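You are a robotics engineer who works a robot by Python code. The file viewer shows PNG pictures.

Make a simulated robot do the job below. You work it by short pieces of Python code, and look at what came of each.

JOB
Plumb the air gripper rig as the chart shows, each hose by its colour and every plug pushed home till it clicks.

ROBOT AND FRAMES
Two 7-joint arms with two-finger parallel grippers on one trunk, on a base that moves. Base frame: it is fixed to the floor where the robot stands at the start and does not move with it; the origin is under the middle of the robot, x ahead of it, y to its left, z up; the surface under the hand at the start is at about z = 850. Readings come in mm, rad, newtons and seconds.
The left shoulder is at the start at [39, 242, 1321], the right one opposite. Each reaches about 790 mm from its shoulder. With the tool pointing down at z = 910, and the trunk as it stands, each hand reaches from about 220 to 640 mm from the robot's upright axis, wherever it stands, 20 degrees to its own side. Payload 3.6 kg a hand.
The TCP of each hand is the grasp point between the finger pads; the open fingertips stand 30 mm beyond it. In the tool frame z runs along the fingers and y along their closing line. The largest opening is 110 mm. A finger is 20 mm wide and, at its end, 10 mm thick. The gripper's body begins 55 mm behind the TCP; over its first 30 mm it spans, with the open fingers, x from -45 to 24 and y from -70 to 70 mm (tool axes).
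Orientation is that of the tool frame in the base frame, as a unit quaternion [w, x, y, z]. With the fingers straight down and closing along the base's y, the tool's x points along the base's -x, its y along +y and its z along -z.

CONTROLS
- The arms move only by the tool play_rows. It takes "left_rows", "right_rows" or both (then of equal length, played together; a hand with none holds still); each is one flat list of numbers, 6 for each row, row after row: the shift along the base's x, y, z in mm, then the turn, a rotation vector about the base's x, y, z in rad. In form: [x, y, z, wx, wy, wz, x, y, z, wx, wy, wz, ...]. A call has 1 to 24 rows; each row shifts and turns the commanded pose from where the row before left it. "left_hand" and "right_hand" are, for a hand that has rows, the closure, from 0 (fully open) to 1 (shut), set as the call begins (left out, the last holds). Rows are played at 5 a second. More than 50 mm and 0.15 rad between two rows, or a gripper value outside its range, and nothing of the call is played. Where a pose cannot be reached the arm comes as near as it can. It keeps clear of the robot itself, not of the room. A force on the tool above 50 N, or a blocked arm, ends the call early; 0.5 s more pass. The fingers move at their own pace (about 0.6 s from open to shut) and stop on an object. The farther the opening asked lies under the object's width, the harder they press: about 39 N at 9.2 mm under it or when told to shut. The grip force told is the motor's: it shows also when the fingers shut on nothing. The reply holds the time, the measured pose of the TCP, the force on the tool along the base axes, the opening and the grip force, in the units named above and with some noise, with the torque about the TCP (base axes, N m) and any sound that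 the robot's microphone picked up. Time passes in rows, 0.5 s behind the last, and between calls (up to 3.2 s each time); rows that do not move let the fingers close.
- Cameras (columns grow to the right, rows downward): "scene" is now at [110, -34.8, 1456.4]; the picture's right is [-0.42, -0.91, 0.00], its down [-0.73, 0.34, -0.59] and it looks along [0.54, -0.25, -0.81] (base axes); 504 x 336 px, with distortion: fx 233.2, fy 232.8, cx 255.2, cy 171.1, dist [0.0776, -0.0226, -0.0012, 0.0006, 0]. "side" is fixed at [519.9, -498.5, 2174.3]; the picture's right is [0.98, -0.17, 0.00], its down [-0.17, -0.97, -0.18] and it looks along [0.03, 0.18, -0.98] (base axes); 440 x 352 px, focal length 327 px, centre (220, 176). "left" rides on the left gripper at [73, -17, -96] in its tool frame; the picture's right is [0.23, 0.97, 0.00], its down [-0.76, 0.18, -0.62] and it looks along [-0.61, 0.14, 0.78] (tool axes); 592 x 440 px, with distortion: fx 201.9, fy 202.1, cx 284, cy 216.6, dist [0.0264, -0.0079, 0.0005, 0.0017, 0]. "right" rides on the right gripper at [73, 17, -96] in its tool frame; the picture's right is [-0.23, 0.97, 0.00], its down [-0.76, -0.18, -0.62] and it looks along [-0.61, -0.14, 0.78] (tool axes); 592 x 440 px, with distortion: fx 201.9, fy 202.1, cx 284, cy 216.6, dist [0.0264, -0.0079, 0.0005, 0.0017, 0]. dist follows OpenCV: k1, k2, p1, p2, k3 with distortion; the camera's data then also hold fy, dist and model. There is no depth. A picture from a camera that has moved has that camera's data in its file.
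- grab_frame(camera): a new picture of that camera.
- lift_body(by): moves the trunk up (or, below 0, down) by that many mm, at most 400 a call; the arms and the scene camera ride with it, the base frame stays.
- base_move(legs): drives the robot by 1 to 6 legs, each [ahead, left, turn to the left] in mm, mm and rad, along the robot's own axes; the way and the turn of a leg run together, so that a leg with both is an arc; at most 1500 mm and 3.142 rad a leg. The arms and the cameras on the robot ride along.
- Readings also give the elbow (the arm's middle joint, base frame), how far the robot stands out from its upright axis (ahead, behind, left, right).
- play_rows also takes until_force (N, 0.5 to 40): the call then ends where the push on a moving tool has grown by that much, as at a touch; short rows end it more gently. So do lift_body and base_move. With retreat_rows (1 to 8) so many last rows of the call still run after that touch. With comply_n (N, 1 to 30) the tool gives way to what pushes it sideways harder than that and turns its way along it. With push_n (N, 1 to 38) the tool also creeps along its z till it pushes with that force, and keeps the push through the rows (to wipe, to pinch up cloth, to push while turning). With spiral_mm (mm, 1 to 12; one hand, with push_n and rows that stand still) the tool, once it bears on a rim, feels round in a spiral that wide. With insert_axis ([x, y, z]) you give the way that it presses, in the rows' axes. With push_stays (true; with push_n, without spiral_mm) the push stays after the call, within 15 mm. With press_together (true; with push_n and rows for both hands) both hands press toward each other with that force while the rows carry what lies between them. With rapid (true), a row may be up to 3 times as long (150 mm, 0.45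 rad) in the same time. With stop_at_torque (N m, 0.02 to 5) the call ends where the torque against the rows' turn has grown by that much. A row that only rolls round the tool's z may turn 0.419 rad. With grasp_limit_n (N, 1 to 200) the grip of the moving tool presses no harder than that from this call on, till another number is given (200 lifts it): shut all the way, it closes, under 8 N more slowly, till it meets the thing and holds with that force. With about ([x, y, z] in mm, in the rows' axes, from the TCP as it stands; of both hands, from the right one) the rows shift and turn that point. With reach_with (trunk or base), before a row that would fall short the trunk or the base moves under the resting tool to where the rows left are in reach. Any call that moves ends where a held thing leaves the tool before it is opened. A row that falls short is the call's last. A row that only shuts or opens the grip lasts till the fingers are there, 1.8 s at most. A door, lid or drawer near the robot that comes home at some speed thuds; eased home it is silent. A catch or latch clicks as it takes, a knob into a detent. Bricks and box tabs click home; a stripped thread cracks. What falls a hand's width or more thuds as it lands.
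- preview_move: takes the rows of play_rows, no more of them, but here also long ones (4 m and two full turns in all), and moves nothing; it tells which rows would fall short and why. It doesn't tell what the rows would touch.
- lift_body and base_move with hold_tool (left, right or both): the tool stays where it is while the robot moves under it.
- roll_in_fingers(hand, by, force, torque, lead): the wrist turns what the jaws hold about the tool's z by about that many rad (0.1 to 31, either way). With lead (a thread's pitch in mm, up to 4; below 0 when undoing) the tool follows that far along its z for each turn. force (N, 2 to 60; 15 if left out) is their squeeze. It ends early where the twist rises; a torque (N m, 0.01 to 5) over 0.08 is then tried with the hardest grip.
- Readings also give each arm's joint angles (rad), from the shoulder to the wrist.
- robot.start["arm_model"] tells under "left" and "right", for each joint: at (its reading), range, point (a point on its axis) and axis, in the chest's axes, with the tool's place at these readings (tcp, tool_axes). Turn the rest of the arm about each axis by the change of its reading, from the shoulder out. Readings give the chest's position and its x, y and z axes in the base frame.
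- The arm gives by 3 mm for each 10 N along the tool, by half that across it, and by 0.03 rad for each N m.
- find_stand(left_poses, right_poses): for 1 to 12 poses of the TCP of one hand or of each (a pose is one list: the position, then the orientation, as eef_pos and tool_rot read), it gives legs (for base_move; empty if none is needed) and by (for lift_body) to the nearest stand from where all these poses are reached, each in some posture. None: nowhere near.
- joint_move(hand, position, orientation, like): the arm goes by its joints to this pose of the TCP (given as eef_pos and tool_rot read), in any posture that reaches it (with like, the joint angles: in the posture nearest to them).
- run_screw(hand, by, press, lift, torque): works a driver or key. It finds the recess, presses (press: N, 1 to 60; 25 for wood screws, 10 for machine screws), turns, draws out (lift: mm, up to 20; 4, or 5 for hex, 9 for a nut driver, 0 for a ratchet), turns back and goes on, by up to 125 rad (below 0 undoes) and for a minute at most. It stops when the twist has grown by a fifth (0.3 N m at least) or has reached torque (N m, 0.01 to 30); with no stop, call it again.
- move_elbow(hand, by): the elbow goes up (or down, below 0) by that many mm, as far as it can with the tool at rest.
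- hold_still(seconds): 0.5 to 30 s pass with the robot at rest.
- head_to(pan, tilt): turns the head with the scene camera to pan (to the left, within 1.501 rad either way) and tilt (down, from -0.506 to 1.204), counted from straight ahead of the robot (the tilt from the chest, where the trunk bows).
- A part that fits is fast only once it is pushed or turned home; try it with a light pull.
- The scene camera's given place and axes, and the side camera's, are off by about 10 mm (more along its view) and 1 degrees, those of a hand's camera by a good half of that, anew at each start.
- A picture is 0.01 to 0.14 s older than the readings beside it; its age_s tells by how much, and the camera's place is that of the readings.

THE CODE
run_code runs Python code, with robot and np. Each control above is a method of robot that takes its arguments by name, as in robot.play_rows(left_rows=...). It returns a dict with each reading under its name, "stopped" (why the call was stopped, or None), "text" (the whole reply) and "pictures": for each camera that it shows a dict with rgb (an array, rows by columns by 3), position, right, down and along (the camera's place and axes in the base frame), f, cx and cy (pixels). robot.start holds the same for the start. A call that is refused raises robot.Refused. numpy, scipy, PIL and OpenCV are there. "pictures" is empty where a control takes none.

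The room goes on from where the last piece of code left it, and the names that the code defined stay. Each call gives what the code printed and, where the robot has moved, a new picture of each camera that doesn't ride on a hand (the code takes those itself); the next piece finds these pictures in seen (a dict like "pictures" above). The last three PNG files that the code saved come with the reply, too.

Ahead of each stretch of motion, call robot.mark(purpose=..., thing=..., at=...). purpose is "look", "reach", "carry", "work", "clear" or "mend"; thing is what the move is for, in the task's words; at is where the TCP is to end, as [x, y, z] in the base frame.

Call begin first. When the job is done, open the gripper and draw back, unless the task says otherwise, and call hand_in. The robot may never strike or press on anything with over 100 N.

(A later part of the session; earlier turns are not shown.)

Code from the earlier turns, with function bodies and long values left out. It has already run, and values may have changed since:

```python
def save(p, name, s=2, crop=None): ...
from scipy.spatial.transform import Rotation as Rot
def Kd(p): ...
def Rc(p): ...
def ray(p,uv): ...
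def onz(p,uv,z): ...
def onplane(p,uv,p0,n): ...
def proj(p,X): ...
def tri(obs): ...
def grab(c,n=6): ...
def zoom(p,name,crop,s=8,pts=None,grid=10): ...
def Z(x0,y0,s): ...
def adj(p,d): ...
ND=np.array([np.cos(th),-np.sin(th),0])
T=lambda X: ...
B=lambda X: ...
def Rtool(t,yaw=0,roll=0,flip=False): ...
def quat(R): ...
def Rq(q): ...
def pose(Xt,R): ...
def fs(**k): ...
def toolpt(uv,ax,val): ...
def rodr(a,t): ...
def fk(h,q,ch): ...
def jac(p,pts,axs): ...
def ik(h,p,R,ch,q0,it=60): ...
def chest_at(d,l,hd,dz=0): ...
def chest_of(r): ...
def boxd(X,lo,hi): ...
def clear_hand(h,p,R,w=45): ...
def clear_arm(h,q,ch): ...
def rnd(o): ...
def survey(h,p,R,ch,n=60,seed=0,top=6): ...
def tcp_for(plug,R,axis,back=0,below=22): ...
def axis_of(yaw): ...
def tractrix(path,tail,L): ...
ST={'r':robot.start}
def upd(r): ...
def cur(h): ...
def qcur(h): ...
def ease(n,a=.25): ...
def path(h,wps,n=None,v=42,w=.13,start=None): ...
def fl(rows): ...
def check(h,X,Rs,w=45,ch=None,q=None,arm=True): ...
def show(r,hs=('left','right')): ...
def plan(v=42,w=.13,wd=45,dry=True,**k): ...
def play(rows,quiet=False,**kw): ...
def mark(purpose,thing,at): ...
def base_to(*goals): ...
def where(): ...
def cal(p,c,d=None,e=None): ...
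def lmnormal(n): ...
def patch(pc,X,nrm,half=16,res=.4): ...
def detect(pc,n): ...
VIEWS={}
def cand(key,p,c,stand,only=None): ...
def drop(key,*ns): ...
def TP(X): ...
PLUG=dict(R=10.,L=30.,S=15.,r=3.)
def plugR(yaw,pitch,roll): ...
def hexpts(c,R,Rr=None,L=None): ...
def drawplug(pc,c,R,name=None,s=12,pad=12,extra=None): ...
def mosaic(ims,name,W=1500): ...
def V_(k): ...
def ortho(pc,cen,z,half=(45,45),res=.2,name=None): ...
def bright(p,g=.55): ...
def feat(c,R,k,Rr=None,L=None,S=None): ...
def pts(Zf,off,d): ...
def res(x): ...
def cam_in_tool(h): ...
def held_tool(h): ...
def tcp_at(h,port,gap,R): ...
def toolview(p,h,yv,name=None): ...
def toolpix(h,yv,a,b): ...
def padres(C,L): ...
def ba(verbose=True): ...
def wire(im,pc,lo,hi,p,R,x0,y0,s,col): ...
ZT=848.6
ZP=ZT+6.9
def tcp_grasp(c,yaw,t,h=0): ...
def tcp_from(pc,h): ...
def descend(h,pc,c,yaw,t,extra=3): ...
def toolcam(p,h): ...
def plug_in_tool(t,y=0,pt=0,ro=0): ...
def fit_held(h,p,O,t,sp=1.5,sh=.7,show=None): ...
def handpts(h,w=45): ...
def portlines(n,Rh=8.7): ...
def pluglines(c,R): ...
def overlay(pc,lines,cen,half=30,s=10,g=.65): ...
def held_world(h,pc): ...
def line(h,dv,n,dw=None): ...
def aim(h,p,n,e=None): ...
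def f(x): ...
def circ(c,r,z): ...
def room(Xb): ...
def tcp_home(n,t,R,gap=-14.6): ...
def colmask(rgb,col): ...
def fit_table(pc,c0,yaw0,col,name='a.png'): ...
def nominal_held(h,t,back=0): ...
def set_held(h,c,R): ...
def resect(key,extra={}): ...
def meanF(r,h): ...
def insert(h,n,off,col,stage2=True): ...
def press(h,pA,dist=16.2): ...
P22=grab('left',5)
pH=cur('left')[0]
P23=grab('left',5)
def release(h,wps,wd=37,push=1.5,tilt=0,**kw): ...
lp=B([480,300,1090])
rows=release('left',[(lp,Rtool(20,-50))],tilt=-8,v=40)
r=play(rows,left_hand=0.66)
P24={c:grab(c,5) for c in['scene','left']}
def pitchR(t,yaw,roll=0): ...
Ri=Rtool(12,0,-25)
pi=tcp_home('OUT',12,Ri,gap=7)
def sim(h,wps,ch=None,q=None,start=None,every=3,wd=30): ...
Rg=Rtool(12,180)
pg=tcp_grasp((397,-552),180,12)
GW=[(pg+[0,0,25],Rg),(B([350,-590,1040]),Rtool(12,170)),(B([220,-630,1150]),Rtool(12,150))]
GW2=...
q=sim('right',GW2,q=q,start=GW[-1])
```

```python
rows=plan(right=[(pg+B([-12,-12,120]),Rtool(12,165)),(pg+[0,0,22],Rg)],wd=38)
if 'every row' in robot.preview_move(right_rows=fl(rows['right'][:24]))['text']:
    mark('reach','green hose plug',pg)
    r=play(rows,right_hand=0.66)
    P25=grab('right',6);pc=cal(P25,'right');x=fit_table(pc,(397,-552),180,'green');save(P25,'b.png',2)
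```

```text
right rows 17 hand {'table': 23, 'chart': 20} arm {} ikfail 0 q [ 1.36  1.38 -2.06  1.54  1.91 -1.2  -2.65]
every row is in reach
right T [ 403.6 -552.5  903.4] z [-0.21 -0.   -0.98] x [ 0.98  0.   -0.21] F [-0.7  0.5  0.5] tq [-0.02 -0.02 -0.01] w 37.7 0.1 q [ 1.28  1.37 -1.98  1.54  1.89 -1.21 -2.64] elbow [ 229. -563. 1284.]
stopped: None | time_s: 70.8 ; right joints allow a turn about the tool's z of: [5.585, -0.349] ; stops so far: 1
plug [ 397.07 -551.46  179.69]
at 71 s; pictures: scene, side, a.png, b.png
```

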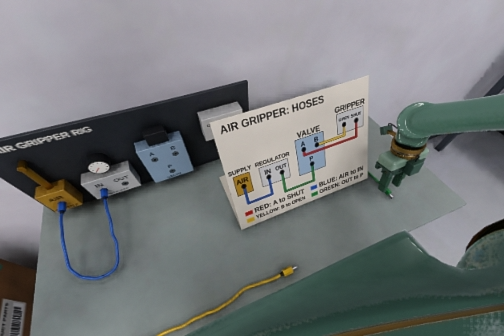

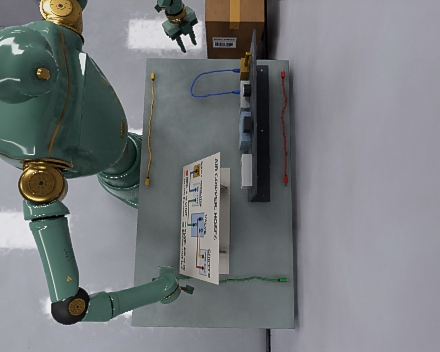

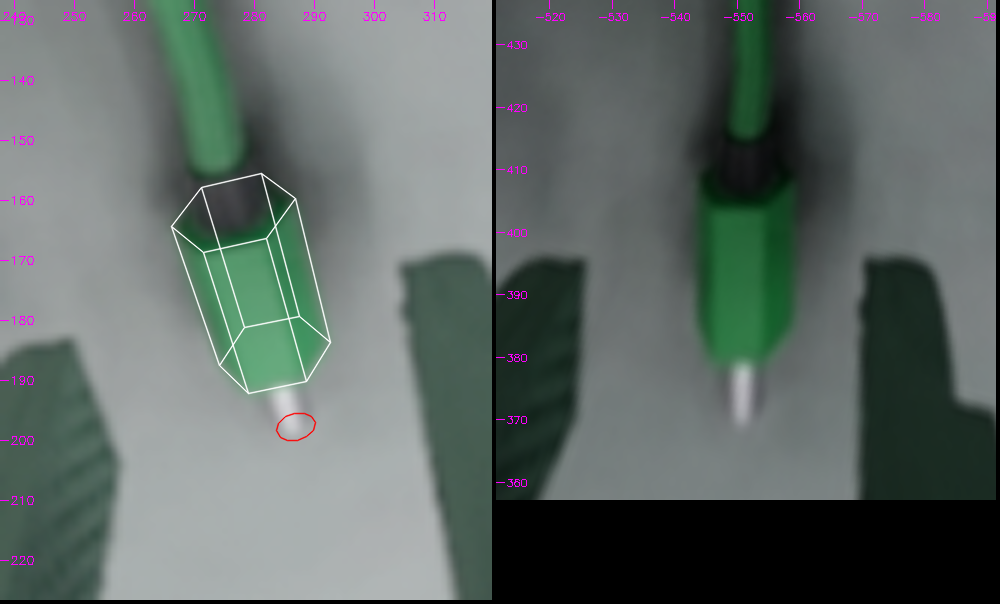

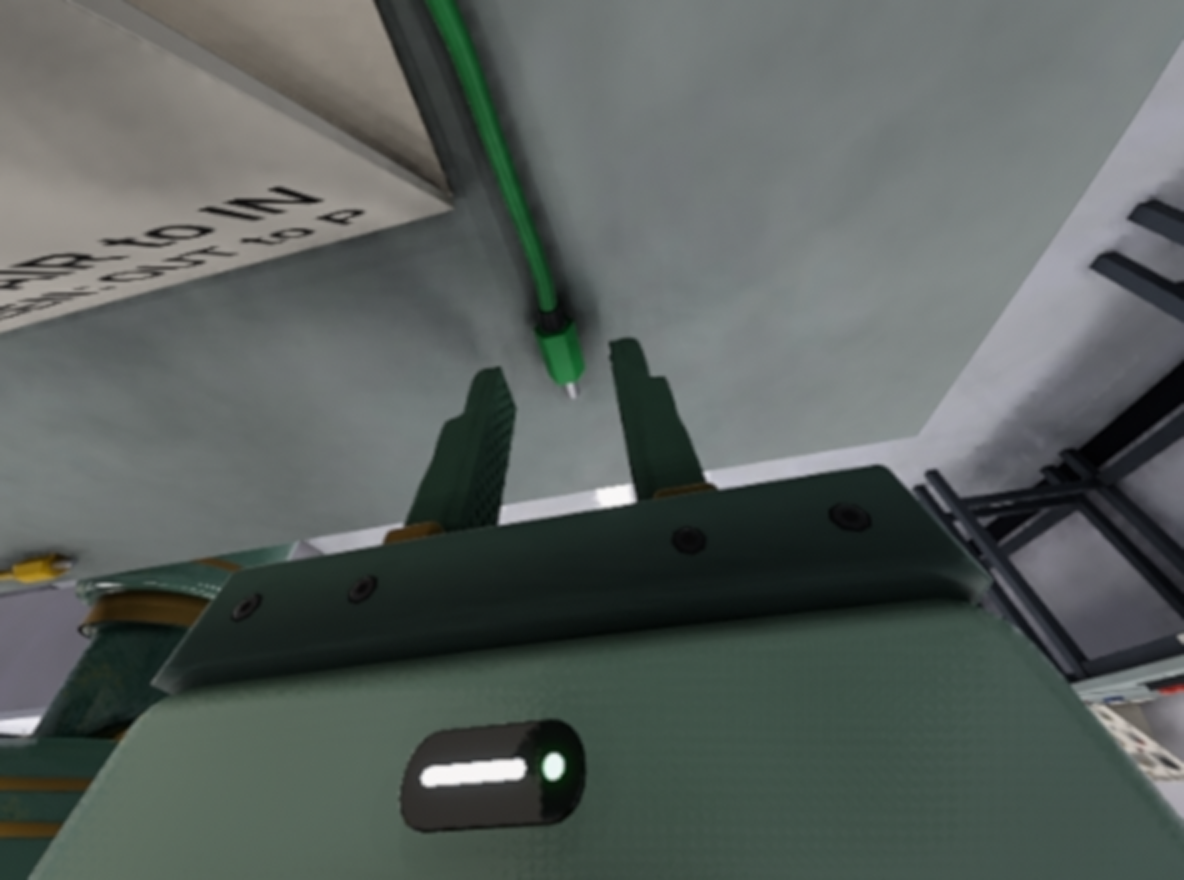

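```python
r=descend('right',pc,x[:2],x[2],12,extra=4)
r=play({'right':np.zeros((1,6))},right_hand=1.0,grasp_limit_n=25)
P26=grab('right',6)
c,R=nominal_held('right',12);set_held('right',c,R)
mosaic([drawplug(bright(toolcam(P26,'right')),c,R,pad=10),zoom(bright(P26),None,(258,160,305,225),10,grid=5)],'a.png')
p,R=cur('right')
GW=[(p+[0,0,25],R),(B([350,-590,1040]),Rtool(12,170)),(B([220,-630,1150]),Rtool(12,150))]
rows=plan(right=GW,wd=16,v=32)
```

```text
shift [ -1.76  -0.83 -22.6 ] turn [ 0.2   0.23 -0.56]
right T [ 402.3 -552.   881.7] z [-0.21 -0.   -0.98] x [ 0.98 -0.   -0.21] F [-0.3 -0.7  1.9] tq [-0.01  0.04 -0.01] w 37.7 0.5 q [ 1.23  1.33 -1.98  1.47  1.9  -1.15 -2.68] elbow [ 238. -557. 1275.]
stopped: stopped in row 8 (right hand): the force on the tool changed by as much as was asked; the commanded pose now lies on the row's line, as far along as the tool got | time_s: 72.8 ; right joints allow a turn about the tool's z of: [5.76, -0.349] ; stops so far: 1 ; stopped in row 8 (right hand): the force on the tool changed by as much as was asked; the commanded pose now lies on the row's line, as far along as the tool got
right T [ 402.3 -552.1  881.7] z [-0.21  0.   -0.98] x [ 0.98 -0.01 -0.21] F [0.3 1.  0.6] tq [ 0.01 -0.06  0.01] w 14.5 22.0 q [ 1.23  1.33 -1.98  1.47  1.9  -1.15 -2.68] elbow [ 238. -557. 1275.]
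stopped: None | time_s: 74.0 ; right joints allow a turn about the tool's z of: [5.76, -0.349] ; stops so far: 1
right rows 14 hand {'table': 2, 'chart': 16} arm {'chart': 69} ikfail 0 q [ 1.45  2.21 -1.48  1.89  2.42 -2.1  -2.22]
every row is in reach
at 74 s; pictures: scene, side, a.png
```

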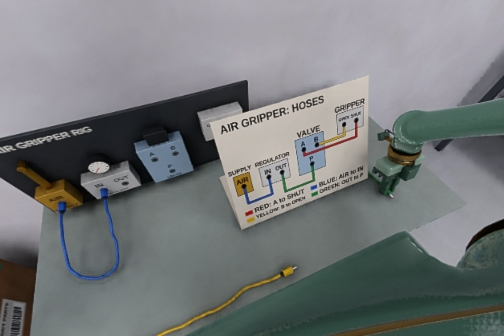

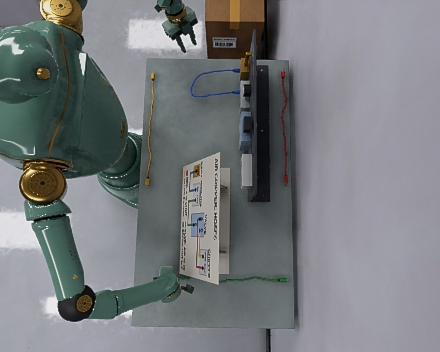

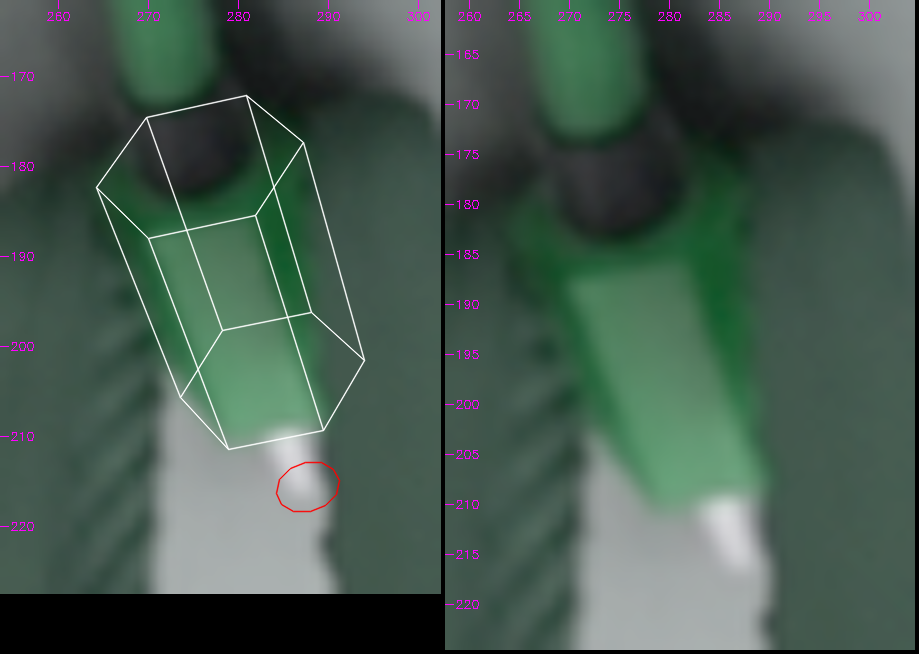

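```python
mark('carry','green hose to OUT',GW[-1][0])
r=play(rows)
P27=grab('right',4);D27=grab('side',4);S27=grab('scene',4)
mosaic([ortho(cal(D27,'side'),(440,-520),ZP,(230,230),.7),zoom(bright(P27),None,(258,160,305,225),10,grid=5),zoom(S27,None,(330,60,504,260),4)],'a.png')
```

```text
right T [ 219.1 -632.1 1150.6] z [-0.17  0.1  -0.98] x [ 0.85 -0.49 -0.2 ] F [ 0.2 -0.4  0.1] tq [0.03 0.02 0.02] w 14.5 22.0 q [ 1.41  2.22 -1.48  1.88  2.4  -2.05 -2.27] elbow [ -10. -528. 1362.]
stopped: None | time_s: 77.5 ; right joints allow a turn about the tool's z of: [6.109, -1.222] ; stops so far: 1
at 78 s; pictures: scene, side, a.png
```

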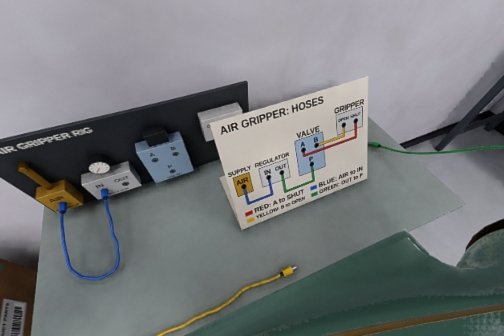

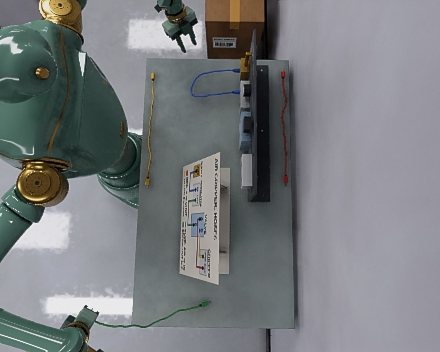

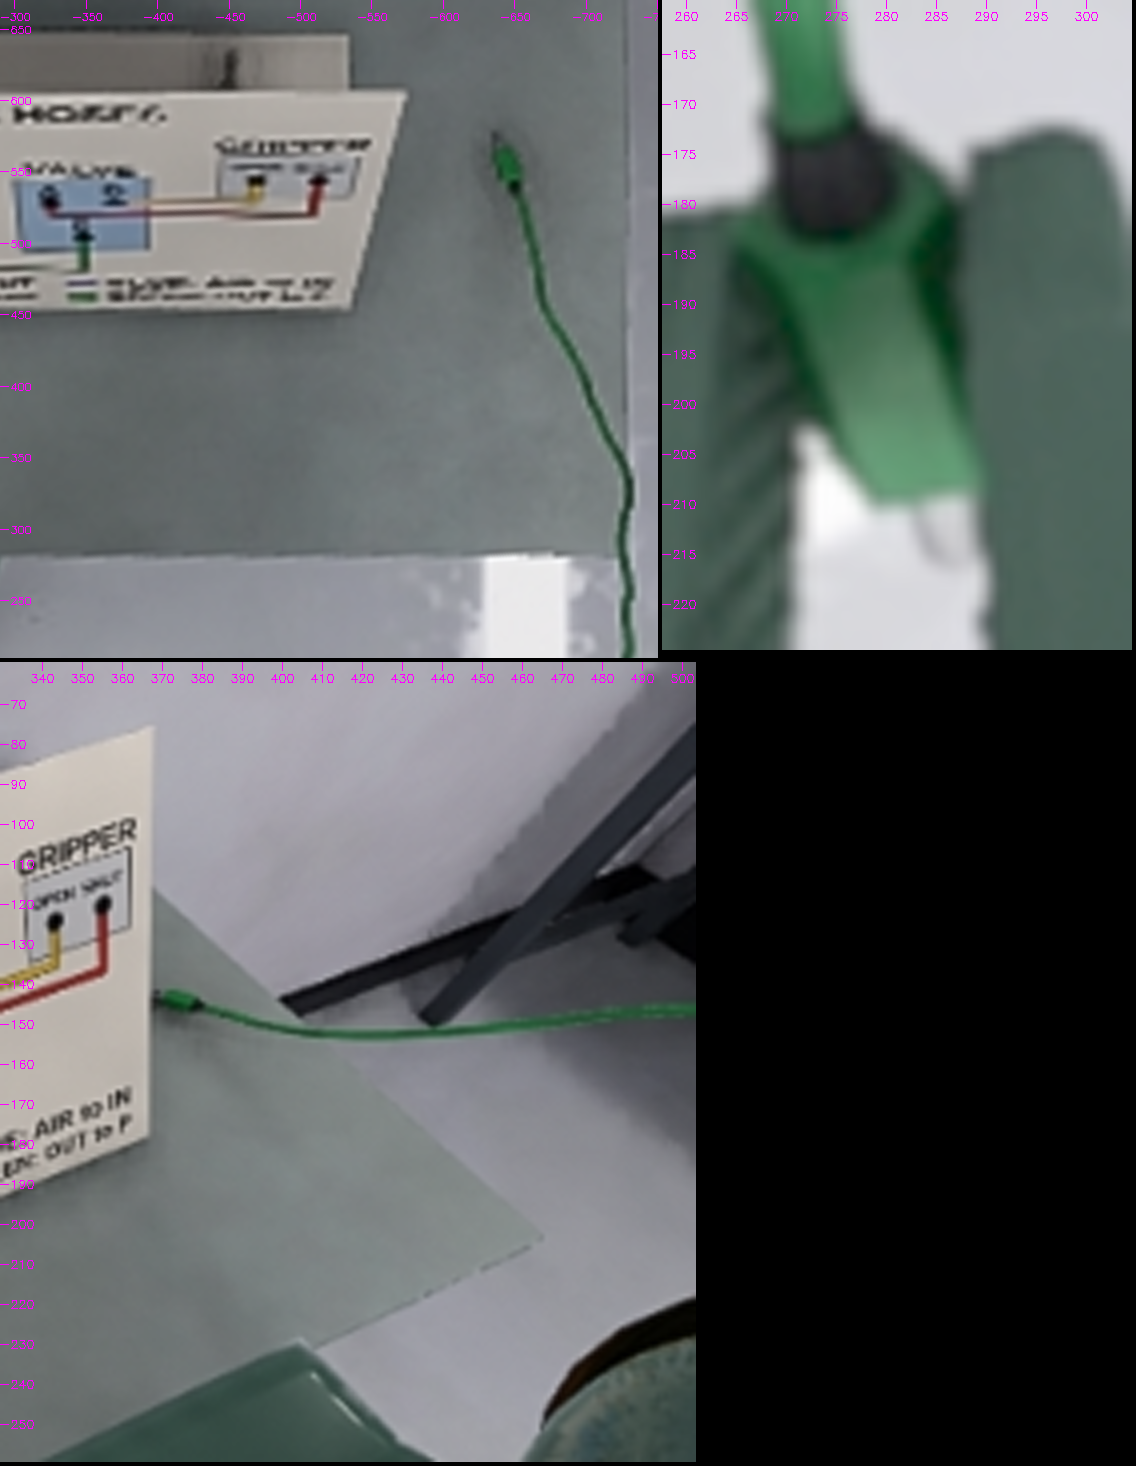

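```python
print('left hand will ride to',T(cur('left')[0])+[-75,153,0])
legs=base_to((42,5,0),(38,130,0));print(legs)
mark('carry','green hose to OUT',cur('right')[0]+B([-77,153,0]))
r=upd(robot.base_move(legs=legs));show(r);where()
P28=grab('right',4);D28=grab('side',4);S28=grab('scene',4)
mosaic([ortho(cal(D28,'side'),(380,-500),ZP,(260,250),.7),zoom(bright(P28),None,(258,160,305,225),10,grid=5)],'a.png')
```

```text
left hand will ride to [ 406.26  452.26 1089.2 ]
[[-72.56958125437781, 27.56437269060178, -0.0034048226242937296], [-3.9999999999999964, 124.99999999999999, 0.0]]
left T [ 408.1  447.4 1090.3] z [ 0.21 -0.26 -0.94] x [-0.6   0.72 -0.33] F [-0.3  0.3 -0.2] tq [ 0.05  0.   -0.02] w 37.8 0.0 q [ 1.27  1.45 -1.41  2.21  1.83 -1.3   0.25] elbow [ 141.  674. 1306.]
right T [ 144.6 -483.1 1147.5] z [-0.17  0.1  -0.98] x [ 0.85 -0.49 -0.2 ] F [-0.5 -0.4 -0.4] tq [ 0.03 -0.   -0.02] w 14.5 21.9 q [ 1.41  2.21 -1.48  1.88  2.4  -2.05 -2.27] elbow [ -85. -379. 1365.]
stopped: None | time_s: 79.7 ; stops so far: 1
base [ 44.02 129.49] -0.3778758287681343 chest [  57.33  126.77 1328.8 ] [0.0495, -0.0122, 0.9987] out [413.0, 314.0, 612.0, 700.0]
at 80 s; pictures: scene, side, a.png
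```

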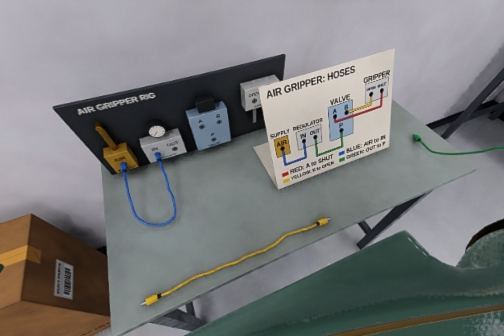

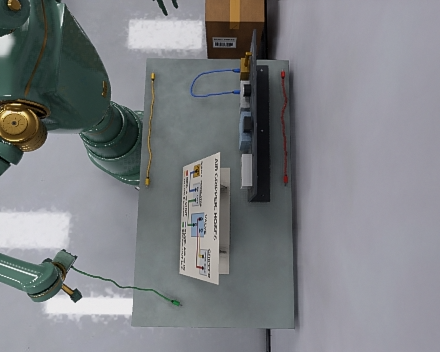

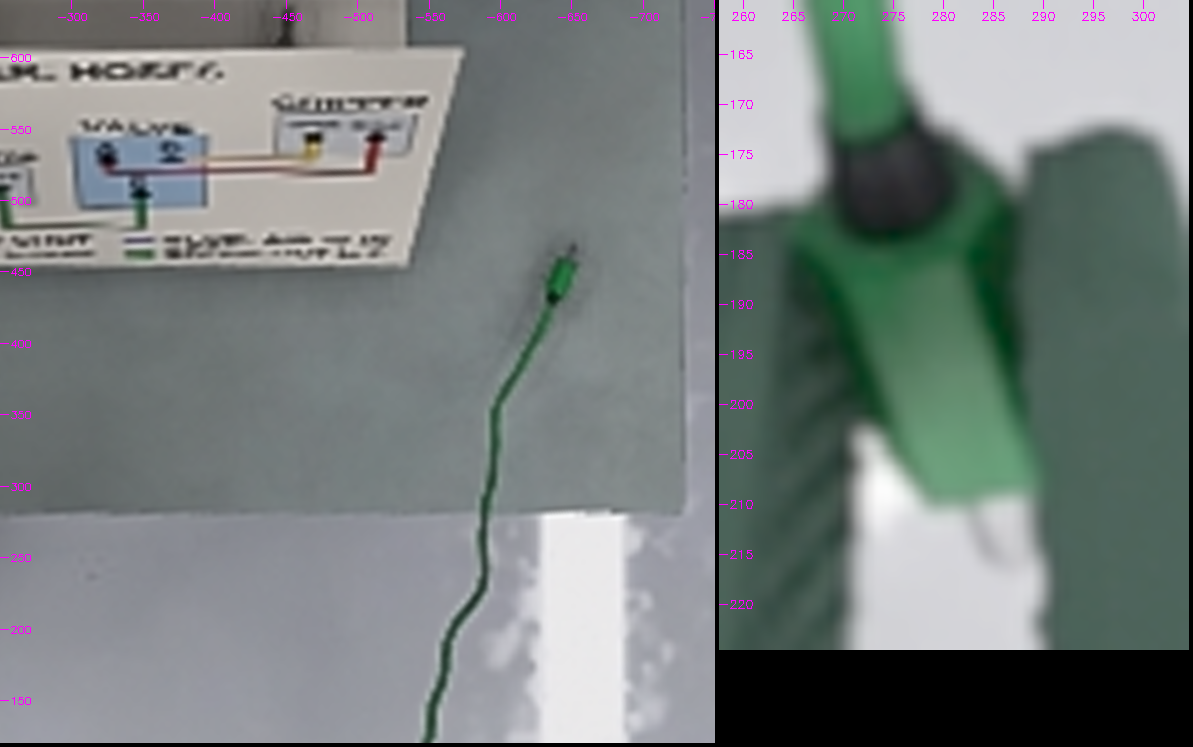

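```python
GW2=[(B([230,-340,1125]),Rtool(12,105)),(B([320,-160,1020]),Rtool(12,90)),(B([395,30,975]),Rtool(12,68))]
q=sim('right',GW2,every=4,wd=16)
rows=plan(right=GW2,wd=16,v=36)
if 'every row' in robot.preview_move(right_rows=fl(rows['right'][:24]))['text']:
    mark('carry','green hose to OUT',GW2[-1][0])
    r=play(rows)
    P29=grab('right',4);D29=grab('side',4);S29=grab('scene',4)
    mosaic([ortho(cal(D29,'side'),(420,-250),ZP,(200,330),.7),zoom(bright(P29),None,(258,160,305,225),9,grid=5)],'a.png')
```

```text
[[ 144.57 -483.14 1147.5     1.42    2.21   -1.48    1.88    2.39   -2.04   -2.27    1.    186.59  296.6 ]
 [ 165.89 -450.54 1145.53    1.35    2.19   -1.45    1.97    2.41   -1.95   -2.01    1.    188.    285.54]
 [ 223.97 -350.88 1127.46    1.24    2.1    -1.4     2.23    2.32   -1.64   -1.3     1.    196.04  251.56]
 [ 291.78 -220.55 1052.17    1.13    1.66   -1.47    2.38    1.87   -1.36   -0.57    1.    212.57  172.68]
 [ 357.05  -71.7   993.29    1.1     1.04   -1.54    2.25    1.54   -1.43    0.26    1.    155.65  113.8 ]
 [ 393.72   26.37  975.37    1.11    0.67   -1.57    2.05    1.47   -1.52    0.66    1.    140.51   95.88]
 [ 395.     30.    975.      1.11    0.66   -1.57    2.04    1.47   -1.52    0.67    1.    138.96   95.51]]
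fails 0 min arm 138.9607127079552 min hand 95.50675152756605
right rows 23 hand {} arm {} ikfail 0 q [ 1.11  0.66 -1.56  2.04  1.47 -1.52  0.67]
every row is in reach
right T [396.   31.7 977. ] z [ 0.08  0.2  -0.98] x [-0.37 -0.91 -0.21] F [-0.2  1.3  0.1] tq [-0.01 -0.02  0.03] w 14.5 22.3 q [ 1.09  0.67 -1.54  2.05  1.47 -1.54  0.67] elbow [ 301. -283. 1196.]
stopped: None | time_s: 85.3 ; right joints allow a turn about the tool's z of: [2.269, -3.665] ; stops so far: 1
at 85 s; pictures: scene, side, a.png
```

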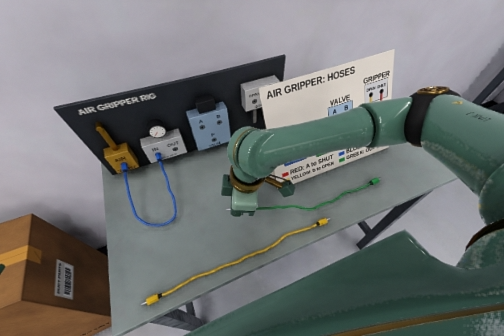

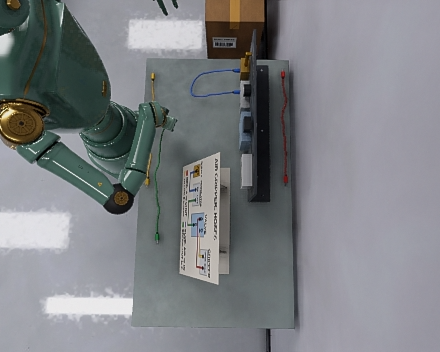

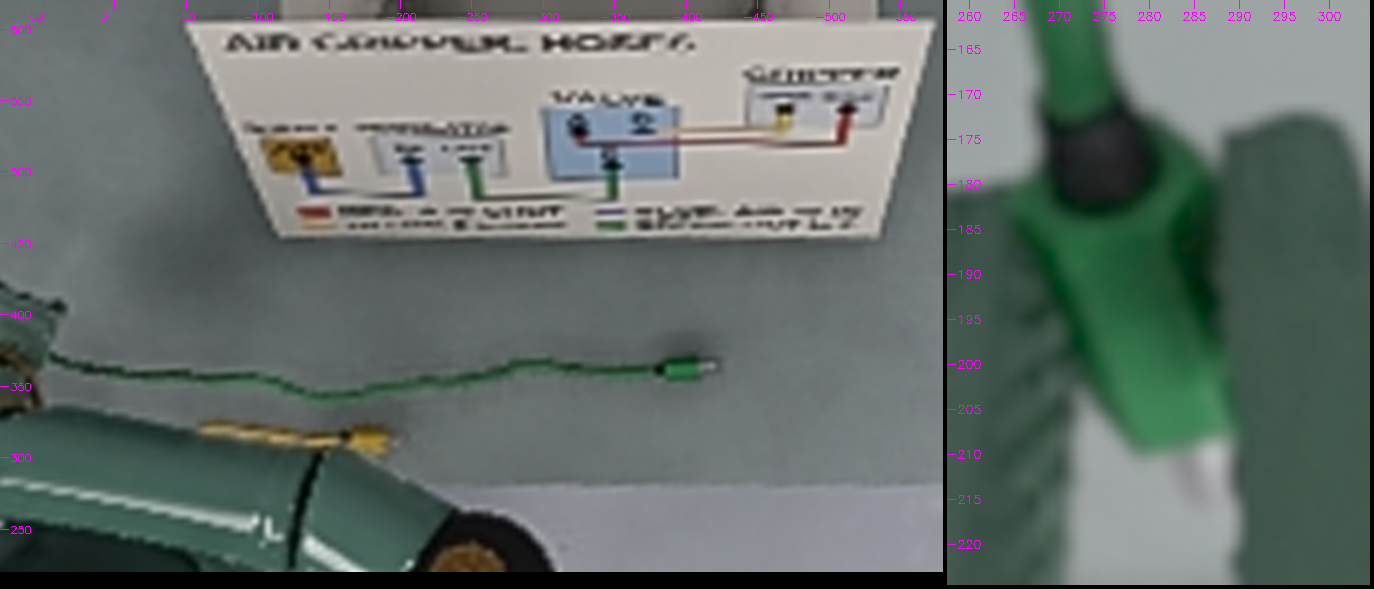

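```python
mark('carry','green hose to OUT',B([409,146,977]))
r=upd(robot.base_move(legs=[[0,0,float(np.radians(18.4))]]));show(r,('right',));where()
P30=grab('right',5)
O=pts(Z(258,160,10),445,{1:(685,260),2:(568,278),8:(655,513),7:(765,490)})
im=fit_held('right',P26,O,12)
Ri=Rtool(12,0,-22);pi=tcp_at('right','OUT',7,Ri)
wps=[(B([490,175,985]),Rtool(12,45,-10)),(pi-ND*60+B([0,6,8]),Rtool(12,5,-21)),(pi-ND*25,Ri),(pi,Ri)]
rows=plan(right=wps,wd=16,v=34,w=.125)
check('right',[pi+ND*22],[Ri],16,q=ik('right',pi,Ri,chest_of(ST['r']),qcur('right'))[0])
mosaic([im,drawplug(bright(toolcam(P30,'right')),*held_tool('right'),pad=10)],'a.png')
```

```text
right T [407.3 150.2 977. ] z [ 0.01  0.21 -0.98] x [-0.06 -0.98 -0.21] F [ 0.1 -1.4 -0.5] tq [ 0.03  0.03 -0.02] w 14.5 22.4 q [ 1.09  0.66 -1.54  2.05  1.47 -1.54  0.66] elbow [ 420. -177. 1196.]
stopped: None | time_s: 86.7 ; stops so far: 1
base [ 37.53 128.28] 18.243252512983616 chest [  58.    134.55 1328.8 ] [0.0499, 0.0059, 0.9987] out [413.0, 311.0, 614.0, 472.0]
in tool [ 0.09  0.18 25.15] depth 0.09538703443313423 yaw pitch roll [ 0.16 -0.8   1.91] max res 0.7989756211109977
right rows 17 hand {'table': 59, 'panel': 41, 'blocks': 19} arm {'panel': 62, 'blocks': 58, 'chart': 63} ikfail 0 q [ 1.02  0.61 -1.26  1.27  1.48 -1.11  1.27]
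every row is in reach
right rows 0 hand {'table': 59, 'panel': 19, 'blocks': 2} arm {'panel': 40, 'blocks': 42, 'chart': 59} ikfail 0 q [ 1.04  0.55 -1.23  1.13  1.52 -1.11  1.17]
at 87 s; pictures: scene, side, a.png
```

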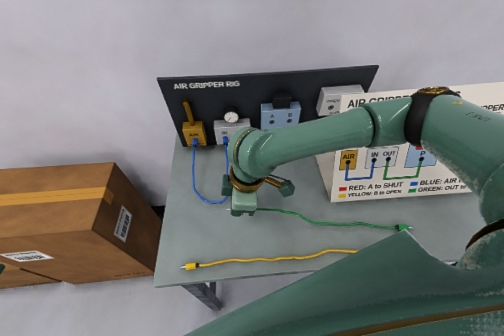

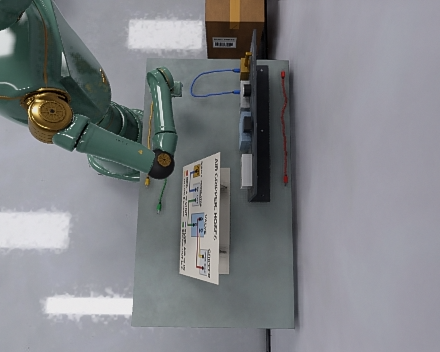

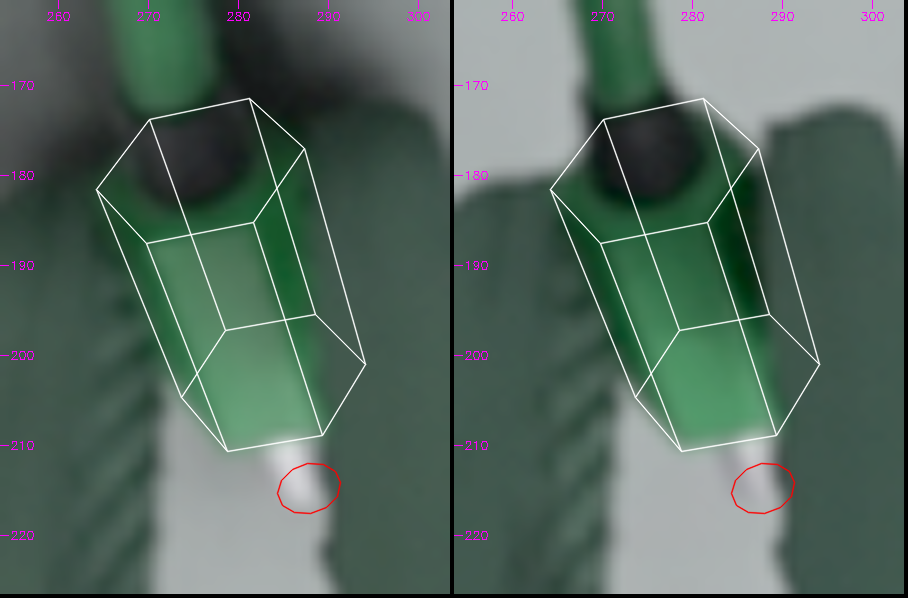

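```python
mark('carry','green hose to OUT',pi)
r=play(rows)
P31=grab('right',6);im=cand('31right',P31,'right',3,only=['P','A','B']);
pr,c,Rp,tip=aim('right',P31,'OUT')
mosaic([overlay(pr,[(portlines('OUT',9),(255,0,0)),(pluglines(c,Rp),(255,255,255))],tip,25,12),overlay(pr,[],tip,25,12),im[:,:400]],'a.png');save(P31,'b.png',2)
```

```text
right T [645.4 121.1 940.7] z [ 0.21  0.37 -0.91] x [-0.98  0.08 -0.2 ] F [0.5 0.3 0.3] tq [ 0.   -0.02  0.04] w 14.5 21.6 q [ 1.01  0.6  -1.25  1.25  1.47 -1.1   1.26] elbow [ 418. -160. 1185.]
stopped: None | time_s: 90.6 ; right joints allow a turn about the tool's z of: [1.745, -4.189] ; stops so far: 1
port - tip [ 4.02 -1.86  2.09] axis [57.3   0.33 -0.44]
at 91 s; pictures: scene, side, a.png, b.png
```

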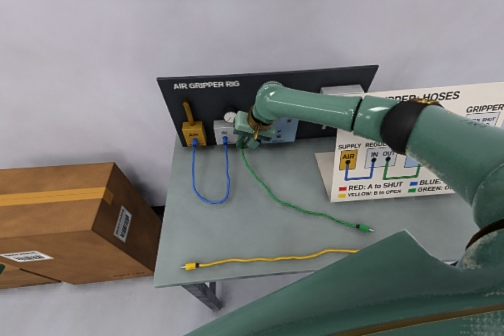

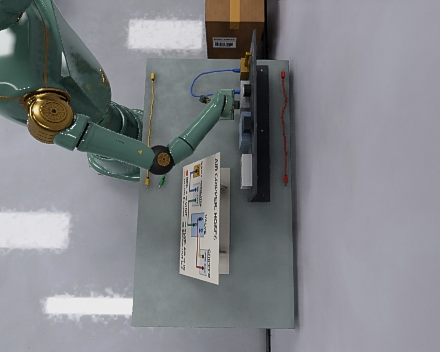

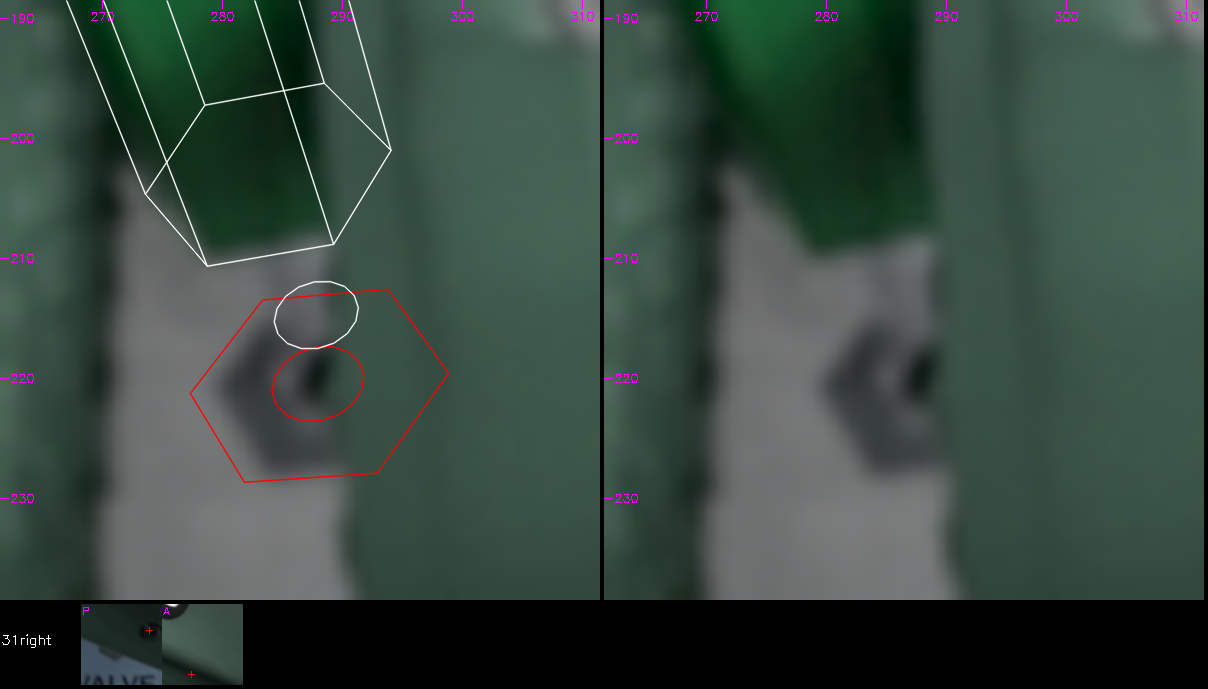

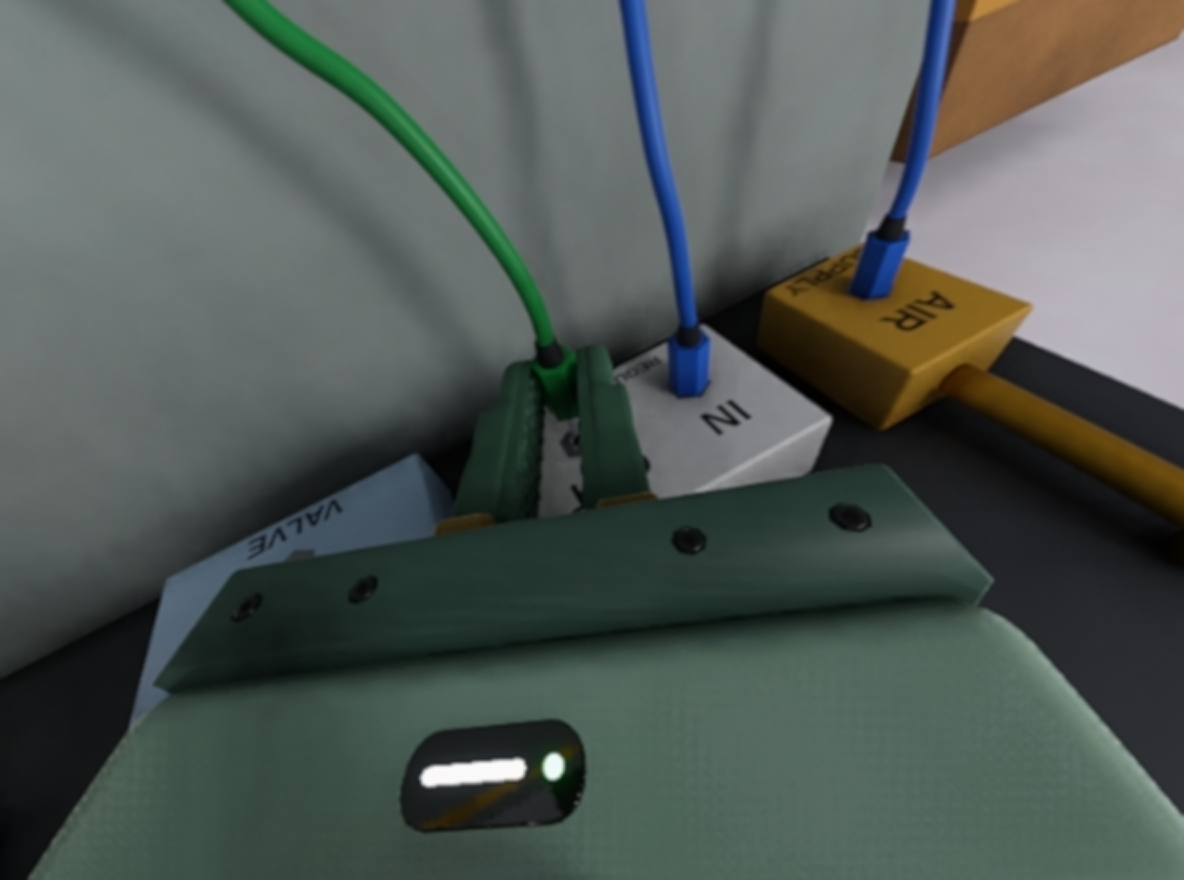

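```python
VIEWS['31right']['obs']={}
def insert(h,n,off,col,f1=10):
    gap=off[0];mark('work',col+' plug into '+n,cur(h)[0]+ND*(gap+14.6));pA=cur(h)[0]
    k=int(np.ceil((gap+6.5)/2.4));rows=np.zeros((k,6));rows[:,:3]=ND*(gap+6.5)/k;rows[0,:3]+=B([0,off[1],off[2]])
    r=play({h:rows},until_force=f1);print('went',T(cur(h)[0]-pA))
    if r['stopped'] or T(ST['r'][h+'_ft_force'])[0]<-5: return False
    return press(h,pA,15.7)
ok=insert('right','OUT',(5.3,0.0,1.0),'green')
P32=grab('right',5);pr,c,Rp,tip=aim('right',P32,'OUT')
mosaic([overlay(pr,[(portlines('OUT',9),(255,0,0)),(pluglines(c,Rp),(255,255,255))],c,34,9),overlay(pr,[],c,34,9)],'a.png')
```

```text
right T [654.2 122.7 942.5] z [ 0.21  0.36 -0.91] x [-0.98  0.08 -0.19] F [-4.   1.6  0.6] tq [0.05 0.07 0.08] w 14.5 22.4 q [ 1.03  0.57 -1.24  1.19  1.5  -1.11  1.21] elbow [ 421. -149. 1181.]
stopped: None | time_s: 92.4 ; right joints allow a turn about the tool's z of: [1.745, -4.189] ; stops so far: 1
went [8.76 1.57 1.8 ]
right T [664.7 121.9 942.6] z [ 0.19  0.36 -0.91] x [-0.98  0.07 -0.18] F [-18.   -1.1   1. ] tq [0.   0.35 0.13] w 14.8 22.5 q [ 1.04  0.53 -1.23  1.09  1.54 -1.13  1.14] elbow [ 426. -139. 1183.]
stopped: None | time_s: 94.5 ; right joints allow a turn about the tool's z of: [1.745, -4.014] ; heard: snap ; stops so far: 1
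went [19.34  0.74  1.9 ]
right T [664.2 122.1 942.1] z [ 0.21  0.36 -0.91] x [-0.98  0.08 -0.2 ] F [ 6.6  2.8 -3.3] tq [ 0.01 -0.09  0.02] w 15.0 21.6 q [ 1.03  0.55 -1.23  1.15  1.5  -1.11  1.19] elbow [ 424. -146. 1181.]
stopped: None | time_s: 95.9 ; right joints allow a turn about the tool's z of: [1.745, -4.189] ; stops so far: 1
pull [ 6.    2.91 -2.76] moved [-0.55  0.2  -0.5 ]
port - tip [-14.55  -0.32   0.5 ] axis [57.3  -0.02 -0.49]
at 96 s; pictures: scene, side, a.png
```

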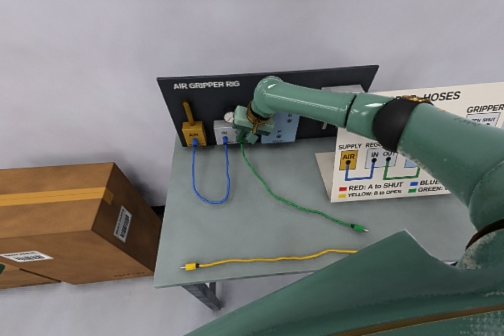

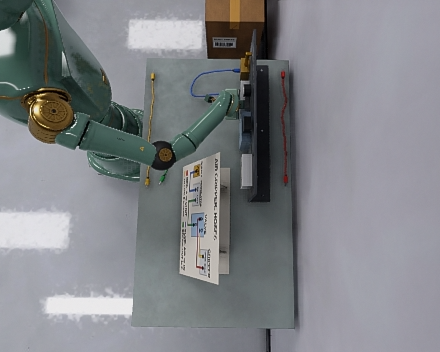

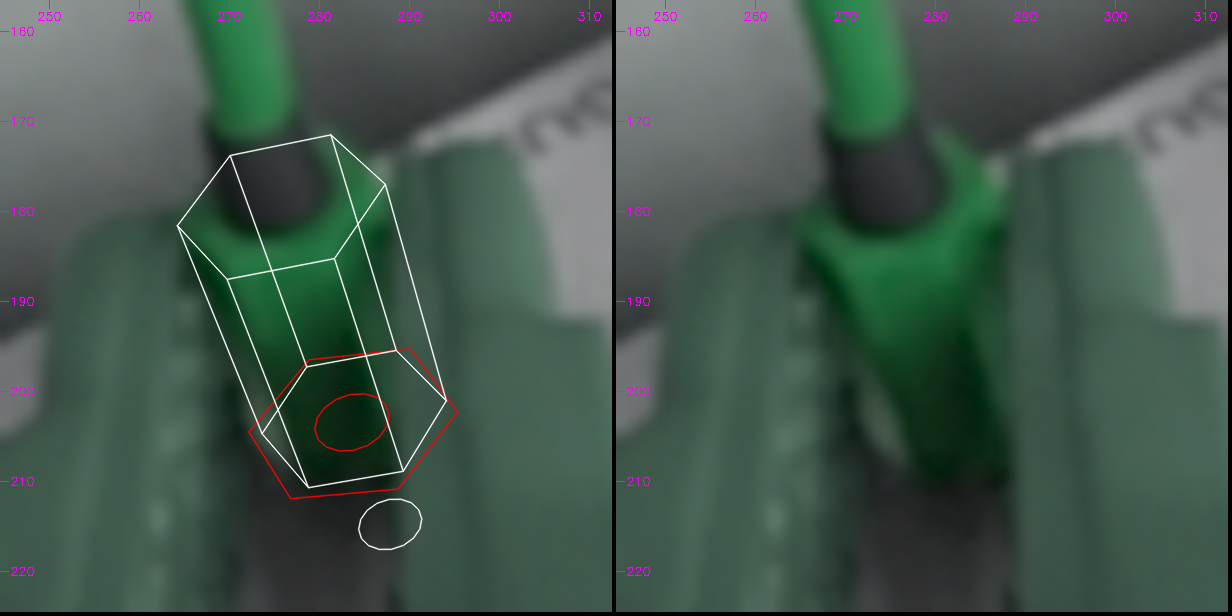

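```python
S32=grab('scene',5);D32=grab('side',5)
xg=fit_table(cal(S32,'scene'),(368,-152),-118,'green')
def tcp_grasp(c,yaw,t,h=0,back=0):
    a=np.radians(t);fw=10*np.cos(a)+30*np.sin(a)+1.5+back-PLUG['L']/2
    return B([c[0],c[1],ZT+h+10*np.sin(a)+30*np.cos(a)])-axis_of(yaw)*fw
ch=chest_at(120,-110,0,5)
for nm,h,p,R in[('gF','left',tcp_grasp(xg[:2],xg[2],22),Rtool(22,xg[2])),('P','left',tcp_home('P',22,Rtool(22,0)),Rtool(22,0))]:
    print(nm,rnd(clear_hand(h,p,R,37)));survey(h,p,R,ch,top=3)
up=B([.505,0,.863])
for t in(0,25,45):
  for l in(-326,-506):
    R=Rtool(t,90,-30.3);p=B([604,l,1112])-up*8;print('chart',t,l,T(R[:,2]),T(R[:,1]));survey('right',p,R,ch,top=3)
```

```text
plug [ 373.1  -163.49 -104.2 ]
gF {'table': 1, 'chart': 50}
   [ 0.72  0.31 -1.52  1.81  1.22 -1.4   0.03] elbow [ 349.  200. 1087.] {'self': 74} 0.71
   [ 0.71  0.31 -1.5   1.8   1.22 -1.41  0.03] elbow [ 346.  200. 1085.] {'self': 73} 0.71
   [ 0.7   0.31 -1.5   1.8   1.22 -1.41  0.03] elbow [ 345.  199. 1084.] {'self': 72} 0.71
P {'table': 54, 'panel': 37, 'blocks': 3, 'chart': 73}
   [ 0.71  0.24 -0.83  1.39  0.89 -1.7   1.25] elbow [ 363.  186. 1095.] {'panel': 77, 'blocks': 67, 'chart': 73, 'self': 74} 0.65
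   [ 0.9   0.36 -1.16  1.39  1.05 -1.56  1.4 ] elbow [ 392.  217. 1135.] {'panel': 77, 'blocks': 67, 'chart': 73} 0.76
   [ 1.56  0.28 -2.23  1.39  1.38 -0.91  1.69] elbow [ 462.  196. 1288.] {'panel': 77, 'blocks': 67, 'chart': 73} 0.33
chart 0 -326 [-0.5   0.   -0.86] [-0.86  0.    0.5 ]
   [ 1.8   0.41 -2.15  1.11 -1.58  2.04  1.43] elbow [ 453. -453. 1362.] {} 0.42
   [ 1.85  0.37 -2.27  1.11 -1.44  1.96  1.42] elbow [ 454. -444. 1375.] {} 0.3
   [ 1.43  0.48 -1.4   1.11 -2.53  2.64  1.16] elbow [ 444. -469. 1276.] {} 0.22
chart 0 -506 [-0.5   0.   -0.86] [-0.86  0.    0.5 ]
   [ 1.68  0.7  -1.94  0.93 -2.11  2.35  0.89] elbow [ 414. -533. 1330.] {} 0.51
   [ 1.61  0.72 -1.78  0.93 -2.29  2.46  0.83] elbow [ 412. -535. 1317.] {} 0.4
   [ 1.62 -0.16  1.79  0.93  0.29  2.22  0.01] elbow [ 471. -331. 1317.] {'self': 63} 0.24
chart 25 -326 [-0.46  0.42 -0.78] [-0.86  0.    0.5 ]
   [ 1.69  0.62 -1.96  1.14 -1.34  1.87  1.48] elbow [ 428. -511. 1332.] {} 0.61
   [ 1.76  0.59 -2.1   1.14 -1.21  1.81  1.45] elbow [ 431. -504. 1347.] {} 0.47
   [ 1.18  0.57 -0.95  1.14 -2.41  2.53  1.28] elbow [ 414. -500. 1223.] {} 0.33
chart 25 -506 [-0.46  0.42 -0.78] [-0.86  0.    0.5 ]
   [ 1.58  0.75 -1.81  0.71 -1.87  2.41  0.74] elbow [ 405. -543. 1307.] {} 0.45
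   [ 1.7   0.14  2.19  0.71  0.07  2.47 -0.  ] elbow [ 464. -419. 1332.] {} 0.38
   [ 1.69  0.13  2.14  0.71  0.09  2.5  -0.04] elbow [ 465. -417. 1329.] {} 0.36
chart 45 -326 [-0.36  0.71 -0.61] [-0.86  0.    0.5 ]
   [ 1.56  0.76 -1.82  1.18 -1.11  1.72  1.47] elbow [ 403. -545. 1302.] {'chart': 72} 0.75
   [ 1.66  0.73 -2.01  1.18 -0.95  1.67  1.42] elbow [ 408. -540. 1322.] {'chart': 75} 0.55
   [ 1.15  0.72 -1.05  1.18 -1.76  2.06  1.53] elbow [ 389. -537. 1223.] {'chart': 59} 0.8
chart 45 -506 [-0.36  0.71 -0.61] [-0.86  0.    0.5 ]
   [ 1.53  0.74 -1.96  0.52 -1.49  2.47  0.59] elbow [ 405. -542. 1291.] {} 0.39
   [ 1.49  0.75 -1.82  0.52 -1.62  2.5   0.6 ] elbow [ 402. -544. 1286.] {} 0.36
   [ 1.56  0.73 -2.08  0.52 -2.63 -2.44 -0.67] elbow [ 406. -540. 1296.] {} 0.23
at 96 s; pictures: a.png
```

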